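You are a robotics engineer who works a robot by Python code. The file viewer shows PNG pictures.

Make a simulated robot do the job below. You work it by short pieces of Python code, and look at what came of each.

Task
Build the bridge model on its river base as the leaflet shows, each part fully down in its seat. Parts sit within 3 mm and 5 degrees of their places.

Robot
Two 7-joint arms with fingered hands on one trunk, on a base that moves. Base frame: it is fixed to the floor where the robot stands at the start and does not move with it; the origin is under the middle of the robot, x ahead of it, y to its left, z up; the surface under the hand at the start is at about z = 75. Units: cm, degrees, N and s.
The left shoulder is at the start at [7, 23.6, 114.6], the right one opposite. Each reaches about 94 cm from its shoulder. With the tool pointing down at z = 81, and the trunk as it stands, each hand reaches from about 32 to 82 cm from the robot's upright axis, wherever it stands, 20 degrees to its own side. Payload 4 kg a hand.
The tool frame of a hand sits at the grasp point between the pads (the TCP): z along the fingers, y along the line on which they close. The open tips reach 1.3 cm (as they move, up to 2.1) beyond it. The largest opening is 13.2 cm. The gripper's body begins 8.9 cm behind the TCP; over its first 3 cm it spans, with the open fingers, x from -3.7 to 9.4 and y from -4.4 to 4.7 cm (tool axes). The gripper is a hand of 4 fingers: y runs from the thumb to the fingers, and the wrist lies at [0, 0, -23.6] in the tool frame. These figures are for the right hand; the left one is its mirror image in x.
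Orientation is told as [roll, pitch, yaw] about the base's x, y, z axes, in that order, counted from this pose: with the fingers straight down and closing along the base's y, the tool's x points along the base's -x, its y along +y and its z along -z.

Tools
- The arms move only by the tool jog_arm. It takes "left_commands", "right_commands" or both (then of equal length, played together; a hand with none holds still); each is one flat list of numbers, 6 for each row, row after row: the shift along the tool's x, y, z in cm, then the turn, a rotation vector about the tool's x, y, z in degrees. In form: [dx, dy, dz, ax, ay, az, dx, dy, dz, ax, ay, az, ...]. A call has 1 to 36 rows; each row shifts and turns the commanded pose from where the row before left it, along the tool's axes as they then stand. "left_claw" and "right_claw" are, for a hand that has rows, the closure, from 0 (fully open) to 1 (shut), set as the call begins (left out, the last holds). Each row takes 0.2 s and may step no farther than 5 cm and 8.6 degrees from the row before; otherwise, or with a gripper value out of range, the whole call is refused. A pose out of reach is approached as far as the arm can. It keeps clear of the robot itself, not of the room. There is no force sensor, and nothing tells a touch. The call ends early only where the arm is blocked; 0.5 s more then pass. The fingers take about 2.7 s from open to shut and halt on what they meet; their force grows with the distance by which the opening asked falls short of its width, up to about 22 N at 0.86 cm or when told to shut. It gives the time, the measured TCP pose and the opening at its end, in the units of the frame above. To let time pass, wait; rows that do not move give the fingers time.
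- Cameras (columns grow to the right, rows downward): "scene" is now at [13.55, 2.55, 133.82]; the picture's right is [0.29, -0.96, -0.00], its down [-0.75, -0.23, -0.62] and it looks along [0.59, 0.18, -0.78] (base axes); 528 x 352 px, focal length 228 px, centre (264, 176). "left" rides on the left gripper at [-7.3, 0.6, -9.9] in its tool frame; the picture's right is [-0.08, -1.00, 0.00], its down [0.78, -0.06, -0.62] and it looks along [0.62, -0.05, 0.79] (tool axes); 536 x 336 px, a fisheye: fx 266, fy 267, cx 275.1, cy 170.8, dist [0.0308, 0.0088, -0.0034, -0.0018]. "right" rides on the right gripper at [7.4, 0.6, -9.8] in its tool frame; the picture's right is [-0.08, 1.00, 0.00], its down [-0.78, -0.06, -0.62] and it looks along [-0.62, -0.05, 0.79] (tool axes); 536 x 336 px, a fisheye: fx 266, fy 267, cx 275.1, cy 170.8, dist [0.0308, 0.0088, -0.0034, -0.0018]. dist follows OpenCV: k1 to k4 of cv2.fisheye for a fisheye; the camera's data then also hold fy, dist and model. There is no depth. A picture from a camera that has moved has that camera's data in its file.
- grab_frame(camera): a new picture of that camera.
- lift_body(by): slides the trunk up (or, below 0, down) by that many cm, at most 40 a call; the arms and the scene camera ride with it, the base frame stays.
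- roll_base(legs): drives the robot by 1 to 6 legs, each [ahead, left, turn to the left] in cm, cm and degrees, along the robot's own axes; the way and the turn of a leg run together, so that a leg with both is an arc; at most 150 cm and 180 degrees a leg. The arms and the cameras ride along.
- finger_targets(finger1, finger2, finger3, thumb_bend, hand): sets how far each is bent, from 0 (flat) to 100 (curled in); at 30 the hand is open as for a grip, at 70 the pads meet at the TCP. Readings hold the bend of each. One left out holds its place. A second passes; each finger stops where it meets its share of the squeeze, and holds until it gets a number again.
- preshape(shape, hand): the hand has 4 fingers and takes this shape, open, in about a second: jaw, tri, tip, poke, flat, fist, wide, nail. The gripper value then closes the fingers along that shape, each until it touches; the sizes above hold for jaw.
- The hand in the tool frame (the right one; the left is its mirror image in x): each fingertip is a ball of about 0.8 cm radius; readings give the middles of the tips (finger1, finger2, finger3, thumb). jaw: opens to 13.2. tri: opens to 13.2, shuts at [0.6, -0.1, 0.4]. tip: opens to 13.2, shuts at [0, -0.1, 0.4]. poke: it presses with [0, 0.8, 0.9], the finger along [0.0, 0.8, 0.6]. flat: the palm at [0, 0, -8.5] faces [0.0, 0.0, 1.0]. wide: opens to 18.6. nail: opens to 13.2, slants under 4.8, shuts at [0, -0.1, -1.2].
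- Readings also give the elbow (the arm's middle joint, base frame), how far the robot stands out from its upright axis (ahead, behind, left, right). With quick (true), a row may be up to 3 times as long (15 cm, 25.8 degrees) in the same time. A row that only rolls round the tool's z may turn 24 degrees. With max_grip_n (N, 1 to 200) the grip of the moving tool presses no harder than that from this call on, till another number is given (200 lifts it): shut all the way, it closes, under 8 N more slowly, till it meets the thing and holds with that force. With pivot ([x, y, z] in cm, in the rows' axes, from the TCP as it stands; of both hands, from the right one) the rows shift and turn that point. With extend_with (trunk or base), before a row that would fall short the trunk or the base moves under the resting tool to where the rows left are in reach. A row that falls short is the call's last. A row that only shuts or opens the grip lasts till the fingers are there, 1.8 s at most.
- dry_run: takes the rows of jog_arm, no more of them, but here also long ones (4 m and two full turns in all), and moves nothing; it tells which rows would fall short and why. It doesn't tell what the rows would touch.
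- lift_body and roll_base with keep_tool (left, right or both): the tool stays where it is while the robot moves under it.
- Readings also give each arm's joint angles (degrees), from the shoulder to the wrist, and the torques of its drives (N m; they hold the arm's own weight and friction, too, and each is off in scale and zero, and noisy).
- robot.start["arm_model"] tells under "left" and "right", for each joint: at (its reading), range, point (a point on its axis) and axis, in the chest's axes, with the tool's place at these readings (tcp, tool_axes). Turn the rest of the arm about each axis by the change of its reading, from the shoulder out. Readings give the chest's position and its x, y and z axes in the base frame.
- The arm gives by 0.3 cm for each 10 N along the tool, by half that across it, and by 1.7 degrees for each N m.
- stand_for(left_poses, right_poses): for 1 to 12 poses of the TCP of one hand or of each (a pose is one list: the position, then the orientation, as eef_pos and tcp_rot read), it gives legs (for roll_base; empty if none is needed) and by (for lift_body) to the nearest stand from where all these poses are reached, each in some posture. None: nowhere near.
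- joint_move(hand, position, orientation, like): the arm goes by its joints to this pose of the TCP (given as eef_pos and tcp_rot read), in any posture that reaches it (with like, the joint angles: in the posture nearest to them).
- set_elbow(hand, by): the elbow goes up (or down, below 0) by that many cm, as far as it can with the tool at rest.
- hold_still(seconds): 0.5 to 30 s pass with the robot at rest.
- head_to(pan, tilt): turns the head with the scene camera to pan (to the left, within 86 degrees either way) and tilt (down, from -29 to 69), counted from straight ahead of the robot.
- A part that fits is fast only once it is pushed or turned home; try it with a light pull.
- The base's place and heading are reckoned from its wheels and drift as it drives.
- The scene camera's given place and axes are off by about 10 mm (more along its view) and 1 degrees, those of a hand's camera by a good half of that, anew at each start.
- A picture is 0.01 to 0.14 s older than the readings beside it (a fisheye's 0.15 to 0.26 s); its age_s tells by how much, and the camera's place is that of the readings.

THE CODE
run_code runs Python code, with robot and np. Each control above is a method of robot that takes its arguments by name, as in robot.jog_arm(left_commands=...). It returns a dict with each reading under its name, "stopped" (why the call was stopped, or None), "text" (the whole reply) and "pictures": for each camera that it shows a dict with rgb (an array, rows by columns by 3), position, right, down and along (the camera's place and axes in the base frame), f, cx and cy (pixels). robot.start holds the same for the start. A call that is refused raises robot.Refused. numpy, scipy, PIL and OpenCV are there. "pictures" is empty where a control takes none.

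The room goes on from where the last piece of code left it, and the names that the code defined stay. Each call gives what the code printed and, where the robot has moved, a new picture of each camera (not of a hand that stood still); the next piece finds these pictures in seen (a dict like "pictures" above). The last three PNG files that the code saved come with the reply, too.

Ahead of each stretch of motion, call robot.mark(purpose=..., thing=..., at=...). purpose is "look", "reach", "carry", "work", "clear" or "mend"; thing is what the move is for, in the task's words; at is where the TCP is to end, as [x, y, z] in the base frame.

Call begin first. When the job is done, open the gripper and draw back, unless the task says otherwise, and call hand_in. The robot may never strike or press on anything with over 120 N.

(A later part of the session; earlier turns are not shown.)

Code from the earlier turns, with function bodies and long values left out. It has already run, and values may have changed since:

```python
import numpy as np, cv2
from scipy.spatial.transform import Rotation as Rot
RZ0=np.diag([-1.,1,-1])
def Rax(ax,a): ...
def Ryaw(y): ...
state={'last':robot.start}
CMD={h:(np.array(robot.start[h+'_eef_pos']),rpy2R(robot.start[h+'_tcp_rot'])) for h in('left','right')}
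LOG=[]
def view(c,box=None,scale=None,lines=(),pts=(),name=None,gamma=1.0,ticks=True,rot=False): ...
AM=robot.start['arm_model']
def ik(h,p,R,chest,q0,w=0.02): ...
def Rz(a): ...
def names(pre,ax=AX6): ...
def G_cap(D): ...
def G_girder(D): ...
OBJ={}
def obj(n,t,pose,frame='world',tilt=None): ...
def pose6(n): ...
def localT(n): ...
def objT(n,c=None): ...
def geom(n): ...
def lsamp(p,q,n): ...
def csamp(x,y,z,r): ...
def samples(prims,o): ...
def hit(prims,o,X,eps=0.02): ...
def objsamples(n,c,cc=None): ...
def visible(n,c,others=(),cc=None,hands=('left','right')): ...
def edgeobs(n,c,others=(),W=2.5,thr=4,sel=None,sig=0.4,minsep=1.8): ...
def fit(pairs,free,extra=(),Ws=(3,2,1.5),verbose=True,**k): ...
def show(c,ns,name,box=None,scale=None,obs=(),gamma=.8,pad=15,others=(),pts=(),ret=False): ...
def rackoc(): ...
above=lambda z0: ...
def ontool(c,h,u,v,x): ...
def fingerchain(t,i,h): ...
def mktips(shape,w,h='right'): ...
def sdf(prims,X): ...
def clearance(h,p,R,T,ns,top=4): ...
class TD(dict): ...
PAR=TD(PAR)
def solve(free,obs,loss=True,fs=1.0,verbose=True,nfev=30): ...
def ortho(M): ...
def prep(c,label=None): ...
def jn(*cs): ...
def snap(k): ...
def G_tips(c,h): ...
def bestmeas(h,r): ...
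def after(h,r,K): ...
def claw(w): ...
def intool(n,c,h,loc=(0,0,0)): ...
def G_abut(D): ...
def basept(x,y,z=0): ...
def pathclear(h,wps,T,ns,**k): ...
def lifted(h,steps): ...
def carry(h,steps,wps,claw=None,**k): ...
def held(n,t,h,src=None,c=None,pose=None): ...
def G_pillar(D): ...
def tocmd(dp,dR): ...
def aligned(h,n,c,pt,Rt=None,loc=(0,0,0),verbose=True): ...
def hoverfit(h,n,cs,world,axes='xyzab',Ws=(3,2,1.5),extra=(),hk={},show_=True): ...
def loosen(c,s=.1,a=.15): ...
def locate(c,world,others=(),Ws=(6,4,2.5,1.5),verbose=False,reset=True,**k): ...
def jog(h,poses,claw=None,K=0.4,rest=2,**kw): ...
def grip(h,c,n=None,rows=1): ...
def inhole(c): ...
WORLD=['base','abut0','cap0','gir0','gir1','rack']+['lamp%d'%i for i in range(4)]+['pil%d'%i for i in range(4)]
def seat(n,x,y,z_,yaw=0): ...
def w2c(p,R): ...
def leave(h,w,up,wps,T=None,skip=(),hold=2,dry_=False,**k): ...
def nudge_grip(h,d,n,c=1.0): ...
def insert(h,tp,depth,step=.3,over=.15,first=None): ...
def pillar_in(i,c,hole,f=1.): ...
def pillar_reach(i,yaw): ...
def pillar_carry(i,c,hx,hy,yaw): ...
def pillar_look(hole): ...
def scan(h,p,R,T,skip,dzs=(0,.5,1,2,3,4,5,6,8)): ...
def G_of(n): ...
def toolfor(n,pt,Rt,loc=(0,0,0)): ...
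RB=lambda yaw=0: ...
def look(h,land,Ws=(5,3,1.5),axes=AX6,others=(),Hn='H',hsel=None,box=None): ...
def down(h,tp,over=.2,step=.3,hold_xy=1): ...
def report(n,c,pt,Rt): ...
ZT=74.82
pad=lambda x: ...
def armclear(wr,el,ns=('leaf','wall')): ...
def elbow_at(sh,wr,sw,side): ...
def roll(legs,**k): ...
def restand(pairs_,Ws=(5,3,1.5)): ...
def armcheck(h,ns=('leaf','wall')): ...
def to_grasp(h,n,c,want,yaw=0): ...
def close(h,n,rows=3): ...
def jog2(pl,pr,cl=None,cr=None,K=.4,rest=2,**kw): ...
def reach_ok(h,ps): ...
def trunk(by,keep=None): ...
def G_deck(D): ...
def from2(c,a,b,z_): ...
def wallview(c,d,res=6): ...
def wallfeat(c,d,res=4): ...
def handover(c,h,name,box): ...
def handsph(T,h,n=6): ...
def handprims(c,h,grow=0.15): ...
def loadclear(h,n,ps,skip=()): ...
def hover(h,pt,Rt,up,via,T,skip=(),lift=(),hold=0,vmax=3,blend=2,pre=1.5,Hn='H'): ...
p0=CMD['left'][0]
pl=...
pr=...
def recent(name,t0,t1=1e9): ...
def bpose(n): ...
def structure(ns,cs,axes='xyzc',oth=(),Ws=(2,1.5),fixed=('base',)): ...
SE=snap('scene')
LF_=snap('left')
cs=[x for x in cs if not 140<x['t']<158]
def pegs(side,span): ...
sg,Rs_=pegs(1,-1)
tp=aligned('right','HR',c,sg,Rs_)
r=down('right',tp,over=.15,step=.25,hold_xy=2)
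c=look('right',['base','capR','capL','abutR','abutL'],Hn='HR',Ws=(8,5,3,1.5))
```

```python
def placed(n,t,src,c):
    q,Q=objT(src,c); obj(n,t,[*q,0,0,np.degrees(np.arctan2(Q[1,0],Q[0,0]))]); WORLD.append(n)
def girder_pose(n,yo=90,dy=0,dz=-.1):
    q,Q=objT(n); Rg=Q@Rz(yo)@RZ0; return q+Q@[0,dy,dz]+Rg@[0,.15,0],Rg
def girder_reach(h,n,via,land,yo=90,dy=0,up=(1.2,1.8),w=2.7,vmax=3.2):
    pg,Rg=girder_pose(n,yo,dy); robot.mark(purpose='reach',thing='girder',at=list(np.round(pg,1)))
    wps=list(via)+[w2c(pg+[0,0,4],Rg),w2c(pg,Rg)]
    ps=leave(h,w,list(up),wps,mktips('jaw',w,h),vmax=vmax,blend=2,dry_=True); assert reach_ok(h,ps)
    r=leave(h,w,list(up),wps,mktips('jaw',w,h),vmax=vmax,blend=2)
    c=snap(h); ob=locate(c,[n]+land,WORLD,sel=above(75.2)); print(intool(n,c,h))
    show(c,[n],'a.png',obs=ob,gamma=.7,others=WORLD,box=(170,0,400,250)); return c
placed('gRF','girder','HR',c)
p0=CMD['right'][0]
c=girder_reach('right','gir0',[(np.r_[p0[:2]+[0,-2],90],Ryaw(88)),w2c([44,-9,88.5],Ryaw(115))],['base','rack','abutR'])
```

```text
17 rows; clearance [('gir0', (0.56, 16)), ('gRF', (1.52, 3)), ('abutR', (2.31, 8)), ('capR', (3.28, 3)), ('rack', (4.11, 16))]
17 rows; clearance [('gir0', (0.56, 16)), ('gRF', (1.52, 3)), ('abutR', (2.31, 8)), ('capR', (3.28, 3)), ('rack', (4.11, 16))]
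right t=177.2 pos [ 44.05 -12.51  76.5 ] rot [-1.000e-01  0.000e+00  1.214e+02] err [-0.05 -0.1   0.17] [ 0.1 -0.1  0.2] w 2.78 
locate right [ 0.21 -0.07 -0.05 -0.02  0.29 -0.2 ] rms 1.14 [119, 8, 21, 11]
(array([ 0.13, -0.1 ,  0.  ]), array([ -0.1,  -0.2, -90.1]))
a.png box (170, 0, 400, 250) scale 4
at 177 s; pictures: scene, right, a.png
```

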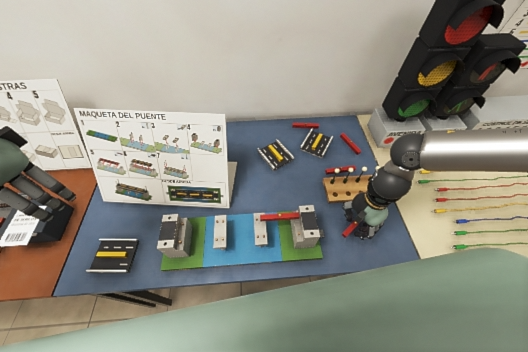

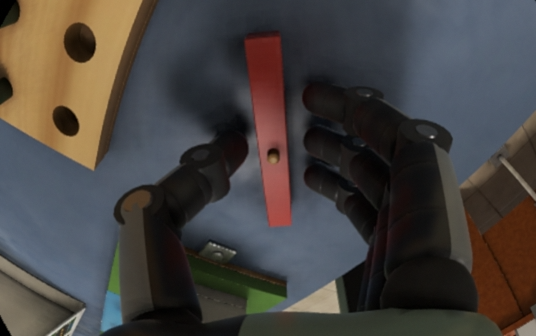

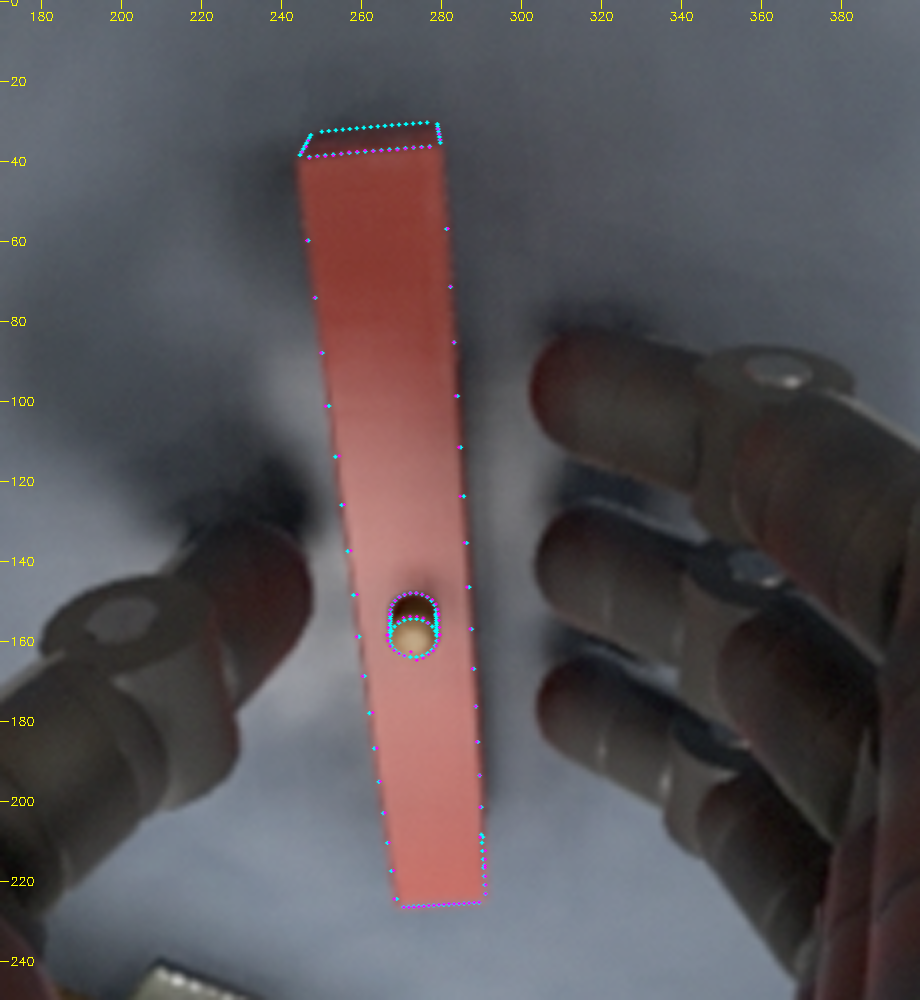

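```python
def girder_take(h,n,c,force=16):
    Hn='HR' if h=='right' else 'HL'
    held(Hn,'girder',h,n,c); r=close(h,force); assert .6<r[h+'_width']<1.6
    c=snap(h); ob=fit([(Hn,c)],names(Hn),Ws=(5,3,1.5)); WORLD.remove(n); return Hn
def girder_hover(h,side,span,via,land,lift=(.4,.8,1.5),flip=0,vmax=3):
    Hn='HR' if h=='right' else 'HL'; sg,Rs_=pegs(side,span); Rs_=Rs_@Rz(flip)
    robot.mark(purpose='carry',thing='girder',at=list(np.round(sg,1)))
    hover(h,sg+RB()@[0,-.25*span,0],Rs_,1.3 if span else 1.95,via,mktips('jaw',1.2,h),lift=lift,Hn=Hn,vmax=vmax,pre=2.5)
    c=look(h,land,Hn=Hn); return c,aligned(h,Hn,c,sg+[0,0,.05],Rs_)
def girder_down(h,tp,side,span,land,flip=0):
    Hn='HR' if h=='right' else 'HL'; robot.mark(purpose='work',thing='girder',at=list(np.round(tp[0],1)))
    r=down(h,tp,over=.2,step=.27,hold_xy=2); c=look(h,land,Hn=Hn,Ws=(8,5,3,1.5)); report(Hn,c,basept(2.5*side,11*span,8.05),RB(flip)); return c
girder_take('right','gir0',c)
p0,R0_=CMD['right']; LAND=['base','capR','capL','abutR','abutL','gRF']
c,tp=girder_hover('right',-1,-1,[(p0+[1,2,10],Ryaw(113)),w2c([46.5,-3,89.3],Ryaw(100)),w2c([43,11,89.3],Ryaw(85))],LAND)
```

```text
right t=178.3 pos [ 44.32 -12.33  76.38] rot [-5.000e-01 -1.000e-01  1.214e+02] err [ 0.24  0.12 -0.02] [ 0.3 -0.3  0.1] w 0.94 
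   tips [[2.31, 1.12, 0.62], [0.01, 1.12, 0.57], [-2.31, 1.07, 0.55], [0.02, -1.81, 0.37]]
rms 0.83 n 139
   HR x=0.13(0.00) y=-0.13(0.00) z=-0.01(0.01) a=0.60(0.25) b=0.28(0.11) c=-90.24(0.05)
peg distance 9.42 mid [ -2.52 -10.98   8.  ] yaw -0.16
16 rows; clearance [('gRF', (1.68, 15)), ('capR', (1.98, 15)), ('abutR', (2.12, 15)), ('pil1', (3.42, 15)), ('rack', (5.82, 2))]
load clearance [('abutR', (0.47, 10)), ('capR', (0.66, 11)), ('pil1', (1.75, 11)), ('gRF', (2.96, 5))]
right t=182.0 pos [42.38 11.91 85.83] rot [-0.7 -0.3 83.8] err [ 0.13  0.04 -0.11] [ 0.  -0.1 -0.1] w 1.03 
[97.7, 24.3, -112.7, 135.9, -71.2, -9.7, 25.0]
locate right [ 0.06 -0.03  0.08 -0.03 -0.02 -0.08] rms 1.07 [42, 27, 154, 62, 45, 83]
rms 0.96 n 134
   HR x=0.13(0.00) y=-0.16(0.00) z=0.05(0.01) a=0.04(0.27) b=0.29(0.11) c=-90.15(0.05)
a.png box (0, 0, 536, 336) scale 3
part off target by [0.22 0.27 1.27] turn needed [0.1 0.7 0.1]
at 182 s; pictures: scene, right, a.png
```

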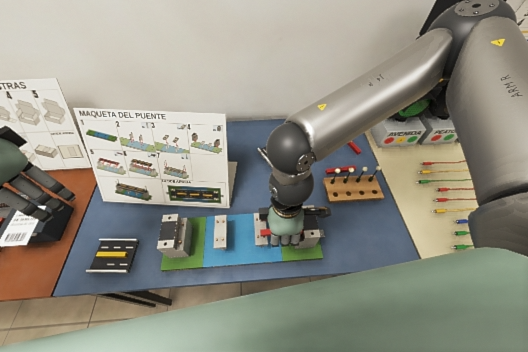

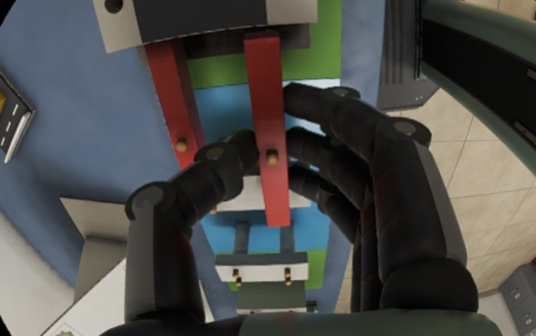

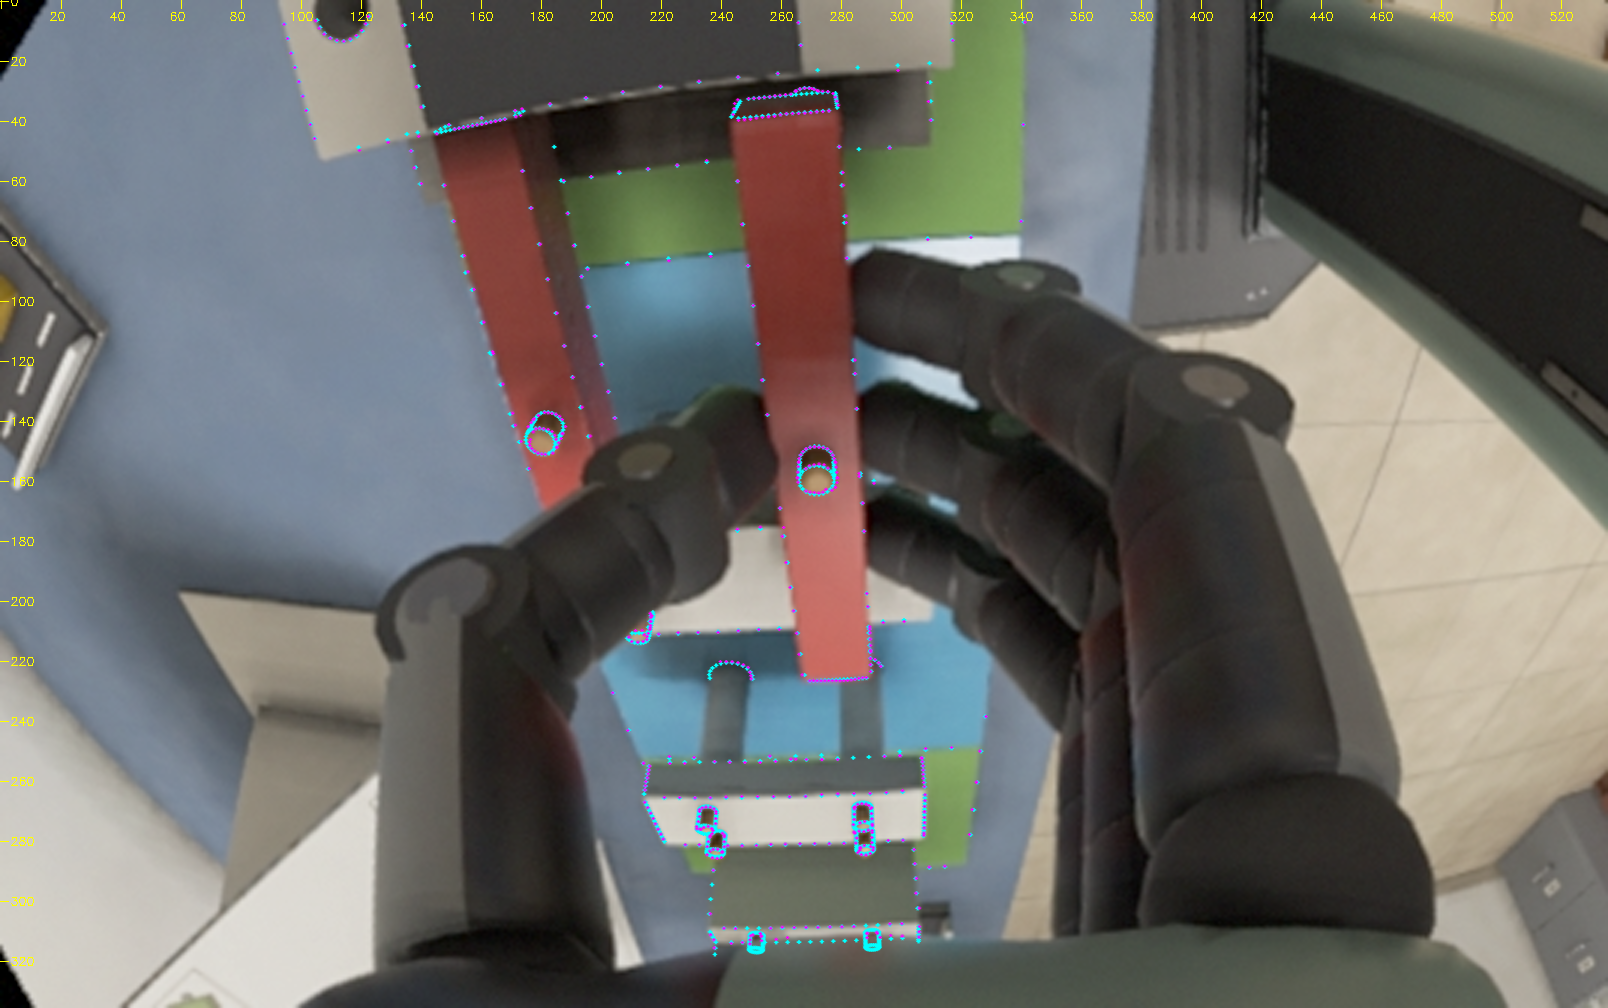

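```python
c=girder_down('right',tp,-1,-1,LAND)
for yo in(90,-90):
  for dy in(0,-.7,.7):
    pg,Rg=girder_pose('gir1',yo,dy); print(yo,dy,scan('right',pg,Rg,mktips('jaw',2.6),['gir1']))
```

```text
right t=183.9 pos [41.98 11.64 84.5 ] rot [-0.1 -0.3 83.8] err [-0.1   0.02  0.07] [ 0.  -0.1 -0.1] w 1.08 
locate right [ 0.19 -0.05  0.06  0.04 -0.1  -0.06] rms 1.08 [40, 41, 158, 79, 8, 71]
rms 1.00 n 108
   HR x=0.23(0.01) y=-0.20(0.00) z=-0.08(0.01) a=1.98(0.32) b=-0.98(0.14) c=-90.16(0.06)
a.png box (0, 0, 536, 336) scale 3
OFF (base axes) [ 0.03  0.12 -0.17] angles [ 1.3  1.7 -0.2]
90 0 [('rack', -0.68), ('lamp1', -0.56), ('lamp2', -0.15), ('lamp0', 1.26)]
90 -0.7 [('lamp1', -0.69), ('rack', -0.63), ('lamp2', -0.55), ('lamp0', 1.94)]
90 0.7 [('lamp1', -0.92), ('rack', -0.73), ('lamp2', 0.41), ('lamp0', 0.57)]
-90 0 [('lamp1', -0.69), ('rack', -0.31), ('lamp2', 1.7), ('deck0', 2.71)]
-90 -0.7 [('rack', -0.26), ('lamp1', -0.14), ('lamp2', 1.05), ('deck0', 3.21)]
-90 0.7 [('lamp1', -1.02), ('rack', -0.35), ('deck0', 2.29), ('lamp2', 2.36)]
at 184 s; pictures: scene, right, a.png
```

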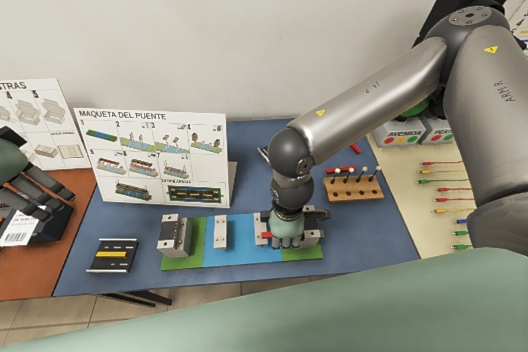

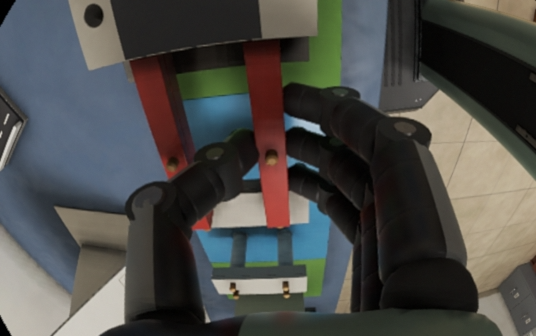

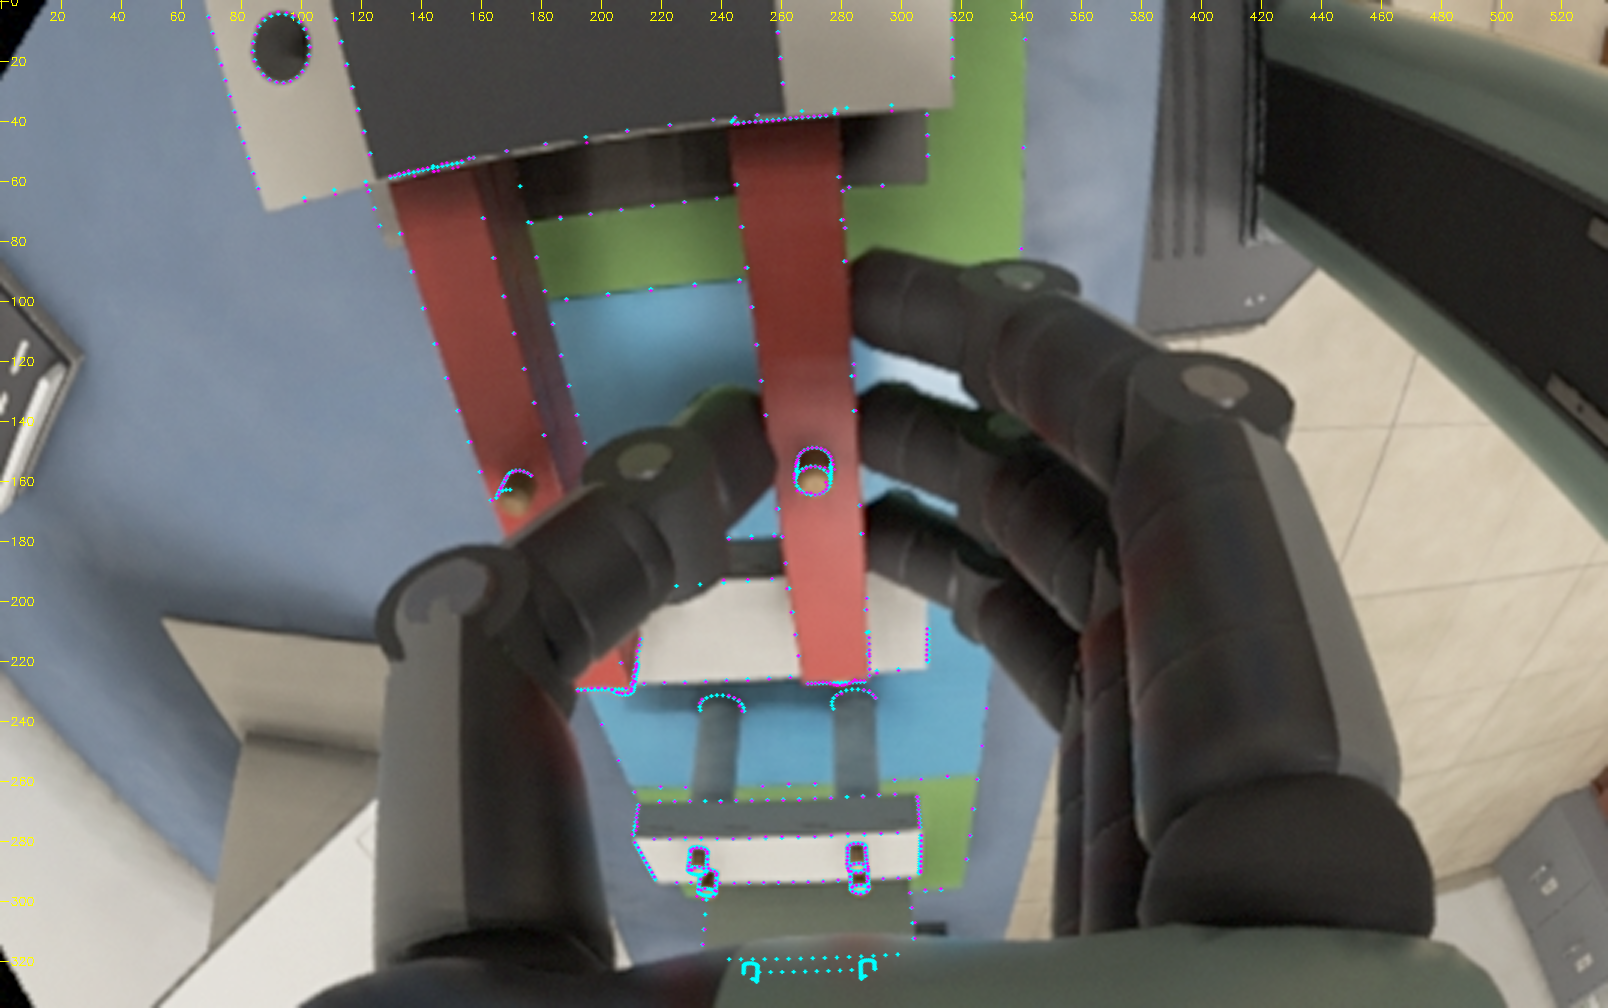

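```python
OBJ['gRN']=('girder','world'); seat('gRN',-2.5,-11,8.05); WORLD.append('gRN')
def tilted(n,yo,dy,th,w,side=0.,hz=1.17):
    # th>0: wrist leans to the thumb side; mid-point of the closed tips hz over the table
    q,Q=objT(n); Rl=Q@Rz(yo)@Rax([1,0,0],th); Rg=Rl@RZ0
    return q+Q@[0,dy,hz-1.6]+Q@Rz(yo)@[0,side,0]-Rg@np.array([0,-.2,.45]),Rg
def slant(h,p,R,T,skip):
    m={}
    for s in(0,.5,1,1.5,2,3,4,5,6,8):
        for n,d in clearance(h,p-R[:,2]*s,R,T,[n for n in WORLD if n not in skip]): m[n]=min(d,m.get(n,9))
    S=handsph(T,h); low=((S[:,:3]@R.T+p)[:,2]-S[:,3]).min()-ZT
    return sorted(m.items(),key=lambda x:x[1])[:4],'table',round(low,2)
for th in(8,10,12,14):
  for side in(0,-.2):
    p,R=tilted('gir1',90,0,th,2.4,side); print(th,side,np.round(R[:,2],2),slant('right',p,R,mktips('jaw',2.4),[]))
```

```text
8 0 [-0.14  0.   -0.99] ([('rack', -0.17), ('lamp1', 0.26), ('gir1', 0.35), ('lamp2', 0.65)], 'table', np.float64(-0.02))
8 -0.2 [-0.14  0.   -0.99] ([('rack', -0.04), ('gir1', 0.42), ('lamp1', 0.43), ('lamp2', 0.82)], 'table', np.float64(-0.02))
10 0 [-0.17  0.01 -0.98] ([('rack', -0.08), ('gir1', 0.34), ('lamp1', 0.45), ('lamp2', 0.84)], 'table', np.float64(-0.09))
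10 -0.2 [-0.17  0.01 -0.98] ([('rack', 0.07), ('gir1', 0.42), ('lamp1', 0.62), ('lamp2', 1.02)], 'table', np.float64(-0.09))
12 0 [-0.21  0.01 -0.98] ([('rack', 0.0), ('gir1', 0.33), ('lamp1', 0.66), ('lamp2', 1.06)], 'table', np.float64(-0.15))
12 -0.2 [-0.21  0.01 -0.98] ([('rack', 0.17), ('gir1', 0.41), ('lamp1', 0.84), ('lamp2', 1.24)], 'table', np.float64(-0.15))
14 0 [-0.24  0.01 -0.97] ([('rack', 0.1), ('gir1', 0.32), ('lamp1', 0.87), ('lamp2', 1.25)], 'table', np.float64(-0.22))
14 -0.2 [-0.24  0.01 -0.97] ([('rack', 0.26), ('gir1', 0.41), ('lamp1', 1.05), ('lamp2', 1.43)], 'table', np.float64(-0.22))
at 184 s; pictures: none, as the robot has not moved
```

```python
for n in WORLD: print(n,OBJ[n],np.round(pose6(n),2))
print({k:round(v,2) for k,v in PAR.items() if k.startswith(('D','st'))})
```

```text
base ('base', 'world') [45.92 22.48 76.63  0.    0.   -6.19]
gir1 ('girder', 'world') [ 64.57 -15.54  76.35   0.     0.    -1.89]
rack ('rack', 'world') [ 56.31 -16.39  76.7    0.     0.    -6.23]
lamp0 ('lamp', 'world') [ 59.3  -10.07  83.87  -0.12  -0.19   0.  ]
lamp1 ('lamp', 'world') [ 5.883e+01 -1.445e+01  8.382e+01 -1.300e-01 -4.000e-02  0.000e+00]
lamp2 ('lamp', 'world') [ 58.36 -18.84  83.78   0.16   0.37   0.  ]
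lamp3 ('lamp', 'world') [ 5.787e+01 -2.320e+01  8.380e+01  7.000e-02  1.300e-01  0.000e+00]
pil0 ('pillar', 'world') [47.87 16.83 81.69 -2.15 -1.43 -6.19]
pil1 ('pillar', 'world') [42.87 17.34 81.72 -2.75 -1.28 -6.19]
pil2 ('pillar', 'world') [ 4.901e+01  2.772e+01  8.166e+01 -6.000e-02  5.100e-01 -6.190e+00]
pil3 ('pillar', 'world') [44.03 28.19 81.66  0.38  0.63 -6.19]
capR ('cap', 'world') [45.32 17.08 83.08 -1.46 -0.47 -5.57]
gir5 ('girder', 'world') [92.5  53.38 76.42  0.    0.   50.58]
leaf ('leaf', 'world') [ 62.1   45.9   75.02   6.97  28.15 -13.9 ]
foot ('foot', 'world') [ 62.1   45.9   74.82   0.     0.   -13.9 ]
wall ('wall', 'world') [99.4  23.   74.82  0.    0.   -6.2 ]
tl ('tl', 'world') [ 72.97 -33.96  74.82   0.     0.    -6.2 ]
rib ('rib', 'world') [ 62.1   45.9   74.82   0.     0.   -13.9 ]
capL ('cap', 'world') [46.57 27.9  83.08  0.    0.   -6.1 ]
abutR ('abut', 'world') [43.98  4.9  85.79  0.    0.   -6.27]
gir2 ('girder', 'world') [ 75.95 -23.92  76.33   0.     0.   -74.25]
gir3 ('girder', 'world') [ 88.91  -9.53  76.32   0.     0.   -13.91]
deck0 ('deck', 'world') [ 78.36 -10.95  76.     0.     0.    50.79]
deck1 ('deck', 'world') [  75.64    6.13   76.02    0.      0.   -247.3 ]
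deck2 ('deck', 'world') [  47.57   59.11   76.09    0.      0.   -190.83]
abutL ('abut', 'world') [ 47.89  40.07  85.72   0.     0.   174.68]
gRF ('girder', 'world') [47.21 11.29 84.7   0.    0.   -6.64]
gRN ('girder', 'world') [42.25 11.82 84.68  0.    0.   -6.19]
{'st0.x': 0.11, 'st0.y': -0.07, 'st0.c': -0.01, 'st1.x': 0.0, 'st1.y': 0.0, 'st1.c': 0.0, 'D_base.W': 15, 'D_base.L': 45, 'D_base.H': 1.8, 'D_base.b': 11, 'D_base.hx': 2.5, 'D_base.hy': 5.5, 'D_base.hr': 0.84, 'D_base.py': 18, 'D_base.ph': 0.85, 'D_base.pr': 0.36, 'D_pillar.L': 6.15, 'D_pillar.r': 0.79, 'D_pillar.r2': 0.37, 'D_pillar.h2': 0.85, 'D_rack.W': 9.04, 'D_rack.L': 18.03, 'D_rack.H': 1.85, 'D_lamp.R': 0.71, 'D_lamp.r': 0.21, 'D_lamp.a': 5.65, 'D_lamp.r2': 0.6, 'D_lamp.b': 7.4, 'D_lamp.r3': 0.35, 'D_lamp.c': 8.2, 'D_cap.L': 9.0, 'D_cap.W': 3.2, 'D_cap.H': 1.4, 'D_cap.px': 2.51, 'D_cap.py': 0.8, 'D_cap.ph': 0.72, 'D_cap.pr': 0.28, 'D_girder.L': 10.77, 'D_girder.W': 1.37, 'D_girder.H': 1.6, 'D_girder.ph': 0.53, 'D_girder.pr': 0.27, 'D_abut.W': 9, 'D_abut.L': 5.6, 'D_abut.H': 9.12, 'D_abut.d': 2.73, 'D_abut.e': 1.7, 'D_abut.py': 2.0, 'D_abut.ph': 0.71, 'D_abut.hx': 3.5, 'D_abut.hy': -0.87, 'D_abut.hr': 0.44, 'D_abut.rx': 2.6, 'D_pillar.L1': 5.0, 'D_pillar.r3': 0.81, 'D_floor.d': 1.14, 'D_floor.r': 0.85, 'st2.x': 0.14, 'st2.y': 0.05, 'st2.c': 0.11, 'st3.x': 0.02, 'st3.y': 0.05, 'st3.c': 0.01, 'D_deck.W': 9.05, 'D_deck.L': 10.89, 'D_deck.H': 1.1, 'D_deck.dw': 1.21, 'D_deck.dl': 7.96, 'D_deck.dh': 1.43, 'D_deck.kw': 0.46, 'D_deck.kh': 0.93, 'st4.x': -0.19, 'st4.y': 0.16, 'st4.c': -0.08, 'st5.x': -0.13, 'st5.y': 0.1, 'st5.c': 0.01}
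at 184 s; pictures: none, as the robot has not moved
```

```python
s=snap('scene'); view(s,name='a.png',scale=3,gamma=.8); c=snap('right'); view(c,name='b.png',scale=3,gamma=.7)
print(state['last']['text'])
```

```text
a.png box (0, 0, 528, 352) scale 3
b.png box (0, 0, 536, 336) scale 3
clock: 183.9
left_eef_pos: [50.19, 56.86, 104.95]
left_tcp_rot: [-0.2, 0.1, 140.2]
left_width: 5.33
left_shape: jaw
left_bend: [53.0, 54.0, 54.0, 54.0]
left_fingertips: [[-2.35, 3.64, 0.62], [-0.07, 3.53, 0.52], [2.37, 3.56, 0.51], [0.05, -3.57, 0.39]]
left_joint angles: [149.4, 63.7, -135.9, 127.4, -83.9, 23.6, 15.1]
left_joint torques: [11.02, -11.14, 6.98, -3.17, 0.03, -0.01, 0.01]
left_elbow: [28.04, 75.44, 137.06]
right_eef_pos: [41.98, 11.64, 84.5]
right_tcp_rot: [-0.1, -0.3, 83.8]
right_width: 1.08
right_shape: jaw
right_bend: [69.0, 69.0, 69.0, 66.0]
right_fingertips: [[2.3, 1.01, 0.55], [-0.04, 1.02, 0.5], [-2.39, 0.94, 0.5], [-0.01, -1.65, 0.23]]
right_joint angles: [95.9, 24.6, -113.8, 135.0, -70.6, -11.3, 23.6]
right_joint torques: [17.12, 0.5, 6.52, 2.47, -0.19, 0.18, 0.17]
right_elbow: [49.98, -14.06, 125.53]
right joints allow a turn about the tool's z of: [150.0, -200.0]
trunk travel left (down, up): [-71.5, 22.5]
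robot x, y, heading: [10.14, 21.12, 0.2]
stands out: [46.8, 28.8, 62.0, 42.9]
chest position: [10.33, 21.61, 123.4]
chest axes: [[1.0, 0.0022, -0.0026], [-0.0022, 1.0, -0.001], [0.0026, 0.001, 1.0]]
head pan, tilt: [-10.0, 56.1]
at 184 s; pictures: a.png, b.png
```

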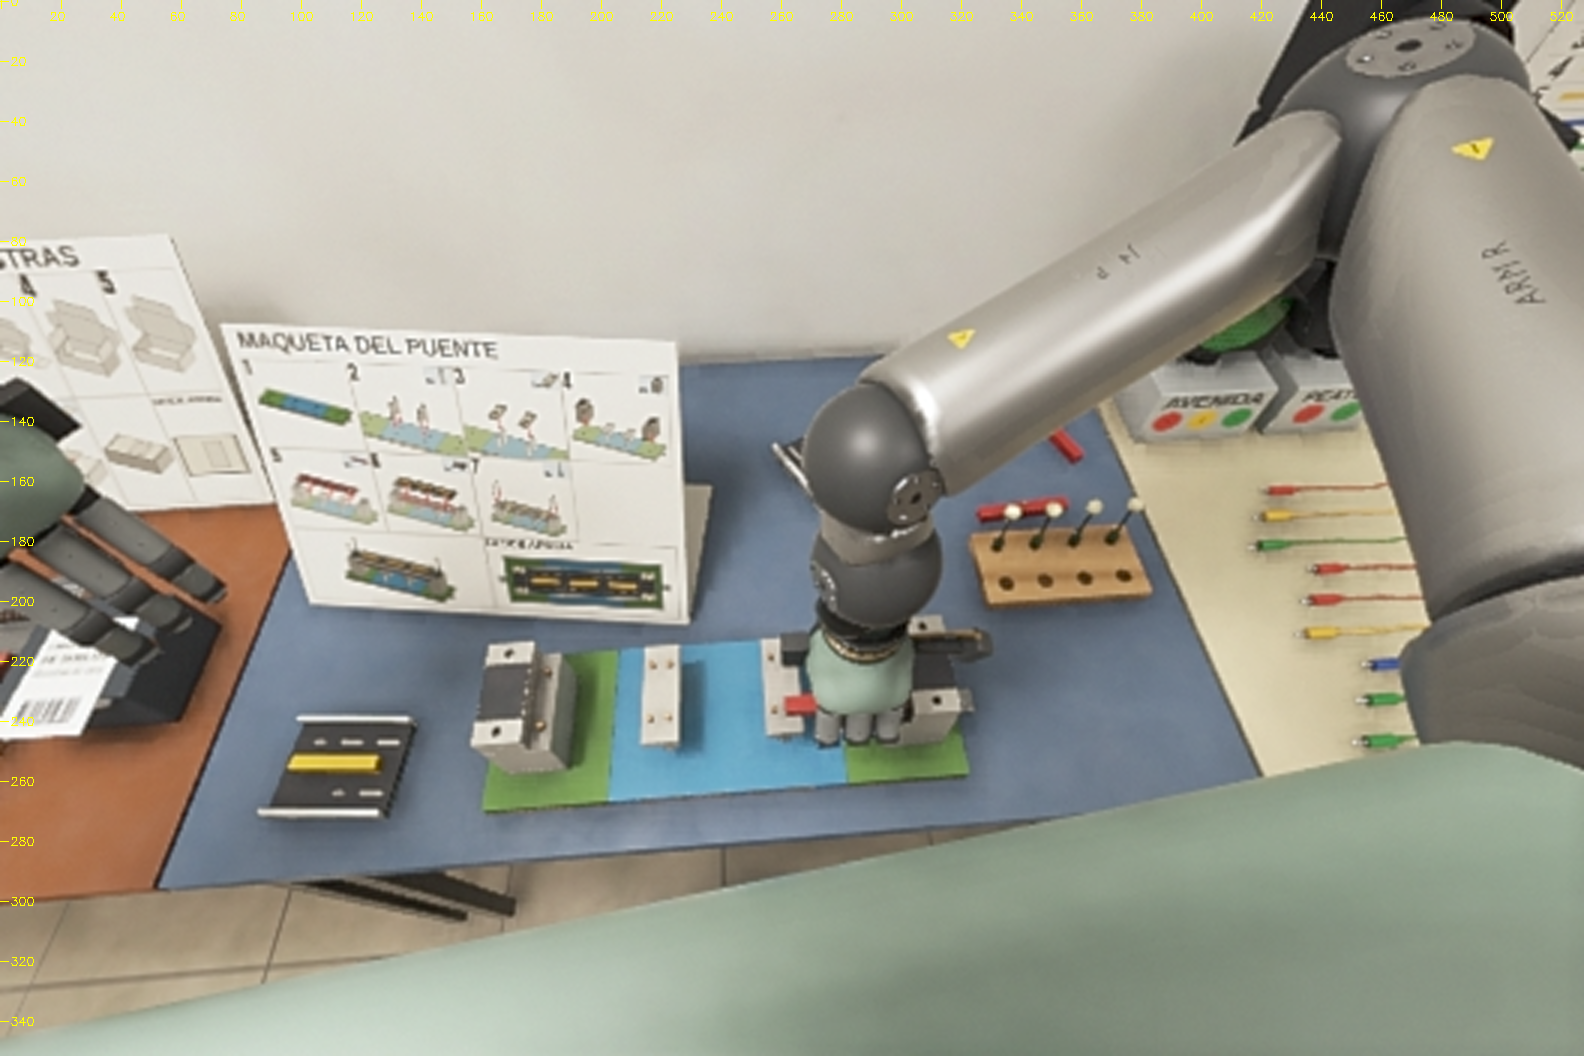

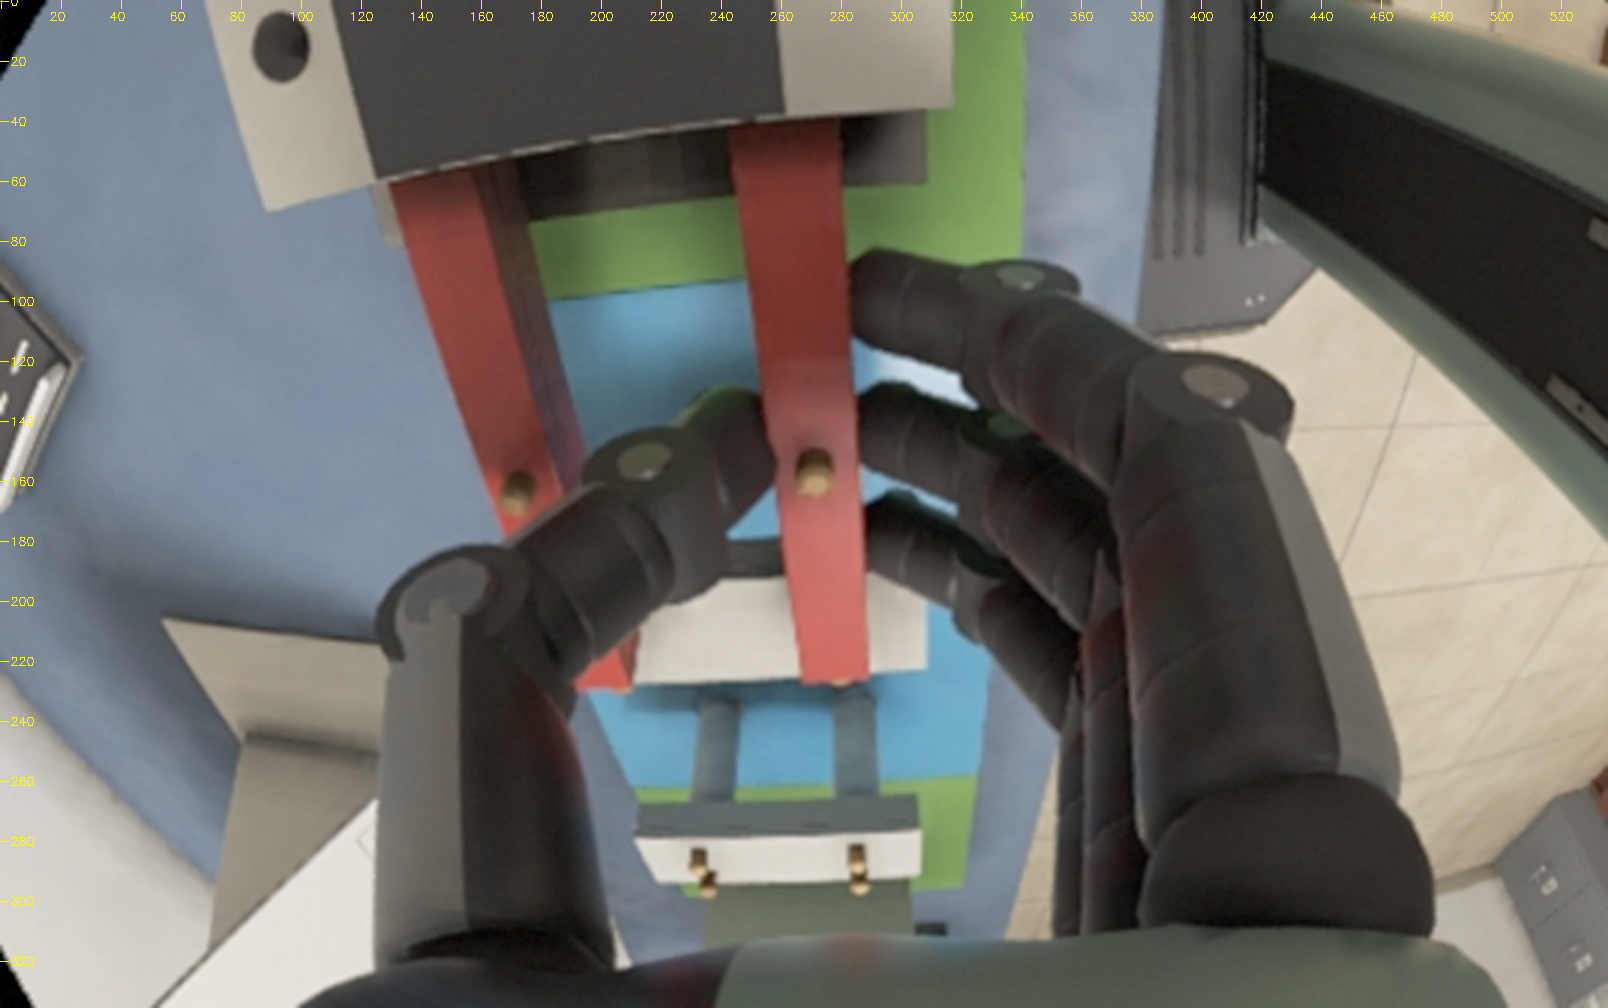

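```python
for th in (8,10,12,15):
  for w in (2.3,2.6):
    for side in (-.1,-.3):
      for hz in (1.3,1.4):
        p,R=tilted('gir1',90,0,th,w,side,hz)
        print(th,w,side,hz,np.round(p,2),slant('right',p,R,mktips('jaw',w),[]))
```

```text
8 2.3 -0.1 1.3 [ 64.53 -15.54  76.53] ([('rack', 0.01), ('lamp1', 0.33), ('gir1', 0.4), ('lamp2', 0.73)], 'table', np.float64(0.12))
8 2.3 -0.1 1.4 [ 64.53 -15.54  76.63] ([('rack', 0.07), ('lamp1', 0.31), ('gir1', 0.4), ('lamp2', 0.71)], 'table', np.float64(0.22))
8 2.3 -0.3 1.3 [ 64.73 -15.55  76.53] ([('rack', 0.14), ('gir1', 0.3), ('lamp1', 0.51), ('lamp2', 0.9)], 'table', np.float64(0.12))
8 2.3 -0.3 1.4 [ 64.73 -15.55  76.63] ([('rack', 0.22), ('gir1', 0.3), ('lamp1', 0.49), ('lamp2', 0.89)], 'table', np.float64(0.22))
8 2.6 -0.1 1.3 [ 64.53 -15.54  76.53] ([('rack', -0.08), ('lamp1', 0.27), ('gir1', 0.55), ('lamp2', 0.67)], 'table', np.float64(0.1))
8 2.6 -0.1 1.4 [ 64.53 -15.54  76.63] ([('rack', -0.02), ('lamp1', 0.25), ('gir1', 0.55), ('lamp2', 0.66)], 'table', np.float64(0.2))
8 2.6 -0.3 1.3 [ 64.73 -15.55  76.53] ([('rack', 0.07), ('gir1', 0.45), ('lamp1', 0.45), ('lamp2', 0.85)], 'table', np.float64(0.1))
8 2.6 -0.3 1.4 [ 64.73 -15.55  76.63] ([('rack', 0.14), ('lamp1', 0.43), ('gir1', 0.45), ('lamp2', 0.83)], 'table', np.float64(0.2))
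10 2.3 -0.1 1.3 [ 64.55 -15.54  76.53] ([('rack', 0.1), ('gir1', 0.39), ('lamp1', 0.53), ('lamp2', 0.93)], 'table', np.float64(0.05))
10 2.3 -0.1 1.4 [ 64.55 -15.54  76.63] ([('rack', 0.16), ('gir1', 0.39), ('lamp1', 0.52), ('lamp2', 0.92)], 'table', np.float64(0.15))
10 2.3 -0.3 1.3 [ 64.75 -15.55  76.53] ([('rack', 0.25), ('gir1', 0.29), ('lamp1', 0.71), ('lamp2', 1.11)], 'table', np.float64(0.05))
10 2.3 -0.3 1.4 [ 64.75 -15.55  76.63] ([('gir1', 0.3), ('rack', 0.32), ('lamp1', 0.7), ('lamp2', 1.1)], 'table', np.float64(0.15))
10 2.6 -0.1 1.3 [ 64.55 -15.54  76.53] ([('rack', 0.01), ('lamp1', 0.47), ('gir1', 0.54), ('lamp2', 0.87)], 'table', np.float64(0.03))
10 2.6 -0.1 1.4 [ 64.55 -15.54  76.63] ([('rack', 0.08), ('lamp1', 0.46), ('gir1', 0.54), ('lamp2', 0.86)], 'table', np.float64(0.13))
10 2.6 -0.3 1.3 [ 64.75 -15.55  76.53] ([('rack', 0.17), ('gir1', 0.44), ('lamp1', 0.65), ('lamp2', 1.05)], 'table', np.float64(0.03))
10 2.6 -0.3 1.4 [ 64.75 -15.55  76.63] ([('rack', 0.23), ('gir1', 0.45), ('lamp1', 0.64), ('lamp2', 1.04)], 'table', np.float64(0.13))
12 2.3 -0.1 1.3 [ 64.56 -15.54  76.53] ([('rack', 0.19), ('gir1', 0.38), ('lamp1', 0.75), ('lamp2', 1.14)], 'table', np.float64(-0.01))
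12 2.3 -0.1 1.4 [ 64.56 -15.54  76.63] ([('rack', 0.25), ('gir1', 0.38), ('lamp1', 0.73), ('lamp2', 1.12)], 'table', np.float64(0.09))
12 2.3 -0.3 1.3 [ 64.76 -15.55  76.53] ([('gir1', 0.28), ('rack', 0.36), ('lamp1', 0.93), ('lamp2', 1.32)], 'table', np.float64(-0.01))
12 2.3 -0.3 1.4 [ 64.76 -15.55  76.63] ([('gir1', 0.3), ('rack', 0.41), ('lamp1', 0.91), ('lamp2', 1.29)], 'table', np.float64(0.09))
12 2.6 -0.1 1.3 [ 64.56 -15.54  76.53] ([('rack', 0.11), ('gir1', 0.53), ('lamp1', 0.69), ('lamp2', 1.08)], 'table', np.float64(-0.04))
12 2.6 -0.1 1.4 [ 64.56 -15.54  76.63] ([('rack', 0.18), ('gir1', 0.53), ('lamp1', 0.67), ('lamp2', 1.06)], 'table', np.float64(0.06))
12 2.6 -0.3 1.3 [ 64.76 -15.55  76.53] ([('rack', 0.26), ('gir1', 0.43), ('lamp1', 0.87), ('lamp2', 1.26)], 'table', np.float64(-0.04))
12 2.6 -0.3 1.4 [ 64.76 -15.55  76.63] ([('rack', 0.32), ('gir1', 0.45), ('lamp1', 0.85), ('lamp2', 1.24)], 'table', np.float64(0.06))
15 2.3 -0.1 1.3 [ 64.59 -15.55  76.54] ([('rack', 0.33), ('gir1', 0.36), ('lamp1', 1.05), ('lamp2', 1.44)], 'table', np.float64(-0.11))
15 2.3 -0.1 1.4 [ 64.59 -15.55  76.64] ([('gir1', 0.36), ('rack', 0.4), ('lamp1', 1.03), ('lamp2', 1.41)], 'table', np.float64(-0.01))
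15 2.3 -0.3 1.3 [ 64.79 -15.55  76.54] ([('gir1', 0.27), ('rack', 0.49), ('lamp1', 1.24), ('lamp2', 1.61)], 'table', np.float64(-0.11))
15 2.3 -0.3 1.4 [ 64.79 -15.55  76.64] ([('gir1', 0.3), ('rack', 0.55), ('lamp1', 1.21), ('lamp2', 1.58)], 'table', np.float64(-0.01))
15 2.6 -0.1 1.3 [ 64.59 -15.55  76.54] ([('rack', 0.25), ('gir1', 0.51), ('lamp1', 0.99), ('lamp2', 1.38)], 'table', np.float64(-0.15))
15 2.6 -0.1 1.4 [ 64.59 -15.55  76.64] ([('rack', 0.3), ('gir1', 0.51), ('lamp1', 0.97), ('lamp2', 1.35)], 'table', np.float64(-0.05))
15 2.6 -0.3 1.3 [ 64.79 -15.55  76.54] ([('rack', 0.41), ('gir1', 0.42), ('lamp1', 1.18), ('lamp2', 1.55)], 'table', np.float64(-0.15))
15 2.6 -0.3 1.4 [ 64.79 -15.55  76.64] ([('gir1', 0.45), ('rack', 0.47), ('lamp1', 1.15), ('lamp2', 1.52)], 'table', np.float64(-0.05))
at 184 s; pictures: none, as the robot has not moved
```

```python
print(AM['right']['range'],AM['left']['range'])
qR=np.array(state['last']['right_joint angles']); qL=np.array(state['last']['left_joint angles'])
def ikc(h,p,R,bx,by=21.5,bz=123.4,q0=None):
    q0=(qR if h=='right' else qL) if q0 is None else q0
    q,e,pts=ik(h,np.array(p),R,np.array([bx,by,bz]),q0); lo,hi=np.array(AM[h]['range']).T
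    return 'err %.2f margin %.0f'%(e,np.minimum(q-lo,hi-q).min()),np.round(q),'elbow',np.round(pts[3])
for bx in (10.3,13,15):
    print('base x',bx)
    print(' L LN',*ikc('left',basept(-2.5,11,7.95),Ryaw(84),bx))
    print(' L LF',*ikc('left',basept(2.5,11,7.95),Ryaw(84),bx))
    print(' R LF lean',*ikc('right',basept(2.5,11,7.95),Rz(84)@Rax([1,0,0],10)@RZ0,bx))
    print(' R LN lean',*ikc('right',basept(-2.5,11,7.95),Rz(84)@Rax([1,0,0],10)@RZ0,bx))
    print(' R MN',*ikc('right',basept(-2.5,0,7.95),Ryaw(84),bx))
    print(' R gir2',*ikc('right',*girder_pose('gir2',90),bx))
    print(' R gir1',*ikc('right',*tilted('gir1',90,0,10,2.3,-.3,1.25),bx))
```

```text
[[-66.0, 170.0], [-23.0, 147.0], [-147.0, 147.0], [2.0, 144.0], [-84.0, 84.0], [-115.0, 115.0], [-172.0, 172.0]] [[-66.0, 170.0], [-23.0, 147.0], [-147.0, 147.0], [2.0, 144.0], [-84.0, 84.0], [-115.0, 115.0], [-172.0, 172.0]]
base x 10.3
 L LN err 0.00 margin 12 [ 107.   24. -127.  132.  -57.   -7.    5.] elbow [ 49.  57. 131.]
 L LF err 0.00 margin 19 [ 108.   23. -128.  124.  -56.   -2.   -2.] elbow [ 49.  56. 132.]
 R LF lean err 0.00 margin 15 [  93.   -8. -109.   85.  -69.   15.   10.] elbow [ 51.   6. 124.]
 R LN lean err 0.00 margin 14 [  92.   -8. -106.   94.  -70.   10.   18.] elbow [ 51.   6. 124.]
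 R MN err 0.00 margin 12 [  94.    6. -109.  119.  -72.   -5.   28.] elbow [ 52.  -3. 125.]
 R gir2 err 0.01 margin 0 [  87.   26. -147.   37.  -44.   40.   14.] elbow [ 49. -16. 119.]
 R gir1 err 0.00 margin 6 [  97.   34. -141.   72.  -53.   26.  -48.] elbow [ 47. -20. 125.]
base x 13
 L LN err 0.00 margin 7 [ 106.   23. -126.  137.  -58.  -10.   10.] elbow [ 52.  57. 131.]
 L LF err 0.00 margin 16 [ 107.   23. -127.  128.  -57.   -4.    2.] elbow [ 52.  57. 132.]
 R LF lean err 0.00 margin 14 [  92.   -8. -107.   91.  -70.   12.   14.] elbow [ 54.   5. 124.]
 R LN lean err 0.00 margin 13 [  91.   -9. -105.   98.  -71.    8.   22.] elbow [ 54.   6. 123.]
 R MN err 0.00 margin 11 [  94.    4. -109.  123.  -73.   -7.   33.] elbow [ 54.  -2. 125.]
 R gir2 err 0.00 margin 14 [  88.   34. -133.   46.  -54.   27.    7.] elbow [ 50. -19. 120.]
 R gir1 err 0.00 margin 9 [  97.   39. -138.   79.  -56.   20.  -48.] elbow [ 48. -22. 125.]
base x 15
 L LN err 0.00 margin 4 [ 105.   23. -126.  140.  -59.  -12.   13.] elbow [ 54.  56. 131.]
 L LF err 0.00 margin 13 [ 107.   23. -127.  131.  -57.   -6.    5.] elbow [ 54.  56. 131.]
 R LF lean err 0.00 margin 14 [  92.   -7. -106.   94.  -70.   10.   18.] elbow [ 56.   5. 124.]
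 R LN lean err 0.00 margin 13 [  90.   -9. -105.  101.  -71.    7.   26.] elbow [ 55.   6. 123.]
 R MN err 0.00 margin 11 [  93.    3. -108.  125.  -73.   -8.   37.] elbow [ 56.  -1. 124.]
 R gir2 err 0.00 margin 20 [  88.   39. -127.   54.  -57.   20.    6.] elbow [ 50. -22. 121.]
 R gir1 err 0.00 margin 11 [  97.   42. -136.   84.  -57.   16.  -47.] elbow [ 49. -24. 125.]
at 184 s; pictures: none, as the robot has not moved
```

```python
h='right'; w=2.3
pg,Rg=tilted('gir1',90,0,10,w,-.3,1.25); ax=Rg[:,2]
robot.mark(purpose='reach',thing='girder',at=list(np.round(pg,1)))
wps=[w2c([44,9.5,90],Ryaw(84)),w2c(pg-ax*14+[0,1.5,0],Rg),w2c(pg-ax*9,Rg),w2c(pg-ax*2.3,Rg)]
T=mktips('jaw',w,h)
ps=leave(h,w,[1.2,1.8],wps,T,vmax=3.2,blend=2,dry_=True); print(reach_ok(h,ps))
```

```text
21 rows; clearance [('lamp1', (0.74, 20)), ('lamp2', (1.14, 20)), ('gir1', (1.23, 20)), ('gRN', (1.49, 3)), ('lamp0', (1.83, 20))]
True
at 184 s; pictures: scene
```

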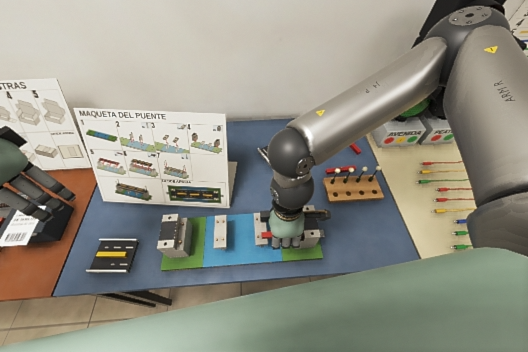

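```python
wps[-1]=w2c(pg-ax*3.0,Rg)
r=leave(h,w,[1.2,1.8],wps,T,vmax=3.2,blend=2)
c=snap(h); ob=locate(c,['gir1','rack','lamp0','lamp1','lamp2'],WORLD,sel=above(75.2)); print(intool('gir1',c,h))
show(c,['gir1','rack','lamp0','lamp1','lamp2'],'a.png',obs=ob,gamma=.7,others=WORLD,box=(0,0,536,336),scale=3); print(r['right_fingertips'])
```

```text
21 rows; clearance [('lamp1', (0.91, 20)), ('lamp2', (1.31, 20)), ('gRN', (1.49, 3)), ('gir1', (1.78, 20)), ('lamp0', (1.93, 20))]
right t=189.7 pos [ 65.38 -15.77  79.26] rot [10.  -0.2 87.9] err [-0.01 -0.09 -0.18] [ 0.2 -0.  -0.2] w 2.37 
locate right [ 0.16 -0.06 -0.07 -0.07  0.04 -0.03] rms 1.19 [85, 12, 65]
(array([ 0.17,  0.36, -2.9 ]), array([ -0.1, -10. , -89.9]))
a.png box (0, 0, 536, 336) scale 3
[[2.35, 1.89, 0.45], [0.04, 1.86, 0.48], [-2.28, 1.9, 0.48], [-0.08, -2.16, 0.24]]
at 190 s; pictures: scene, right, a.png
```

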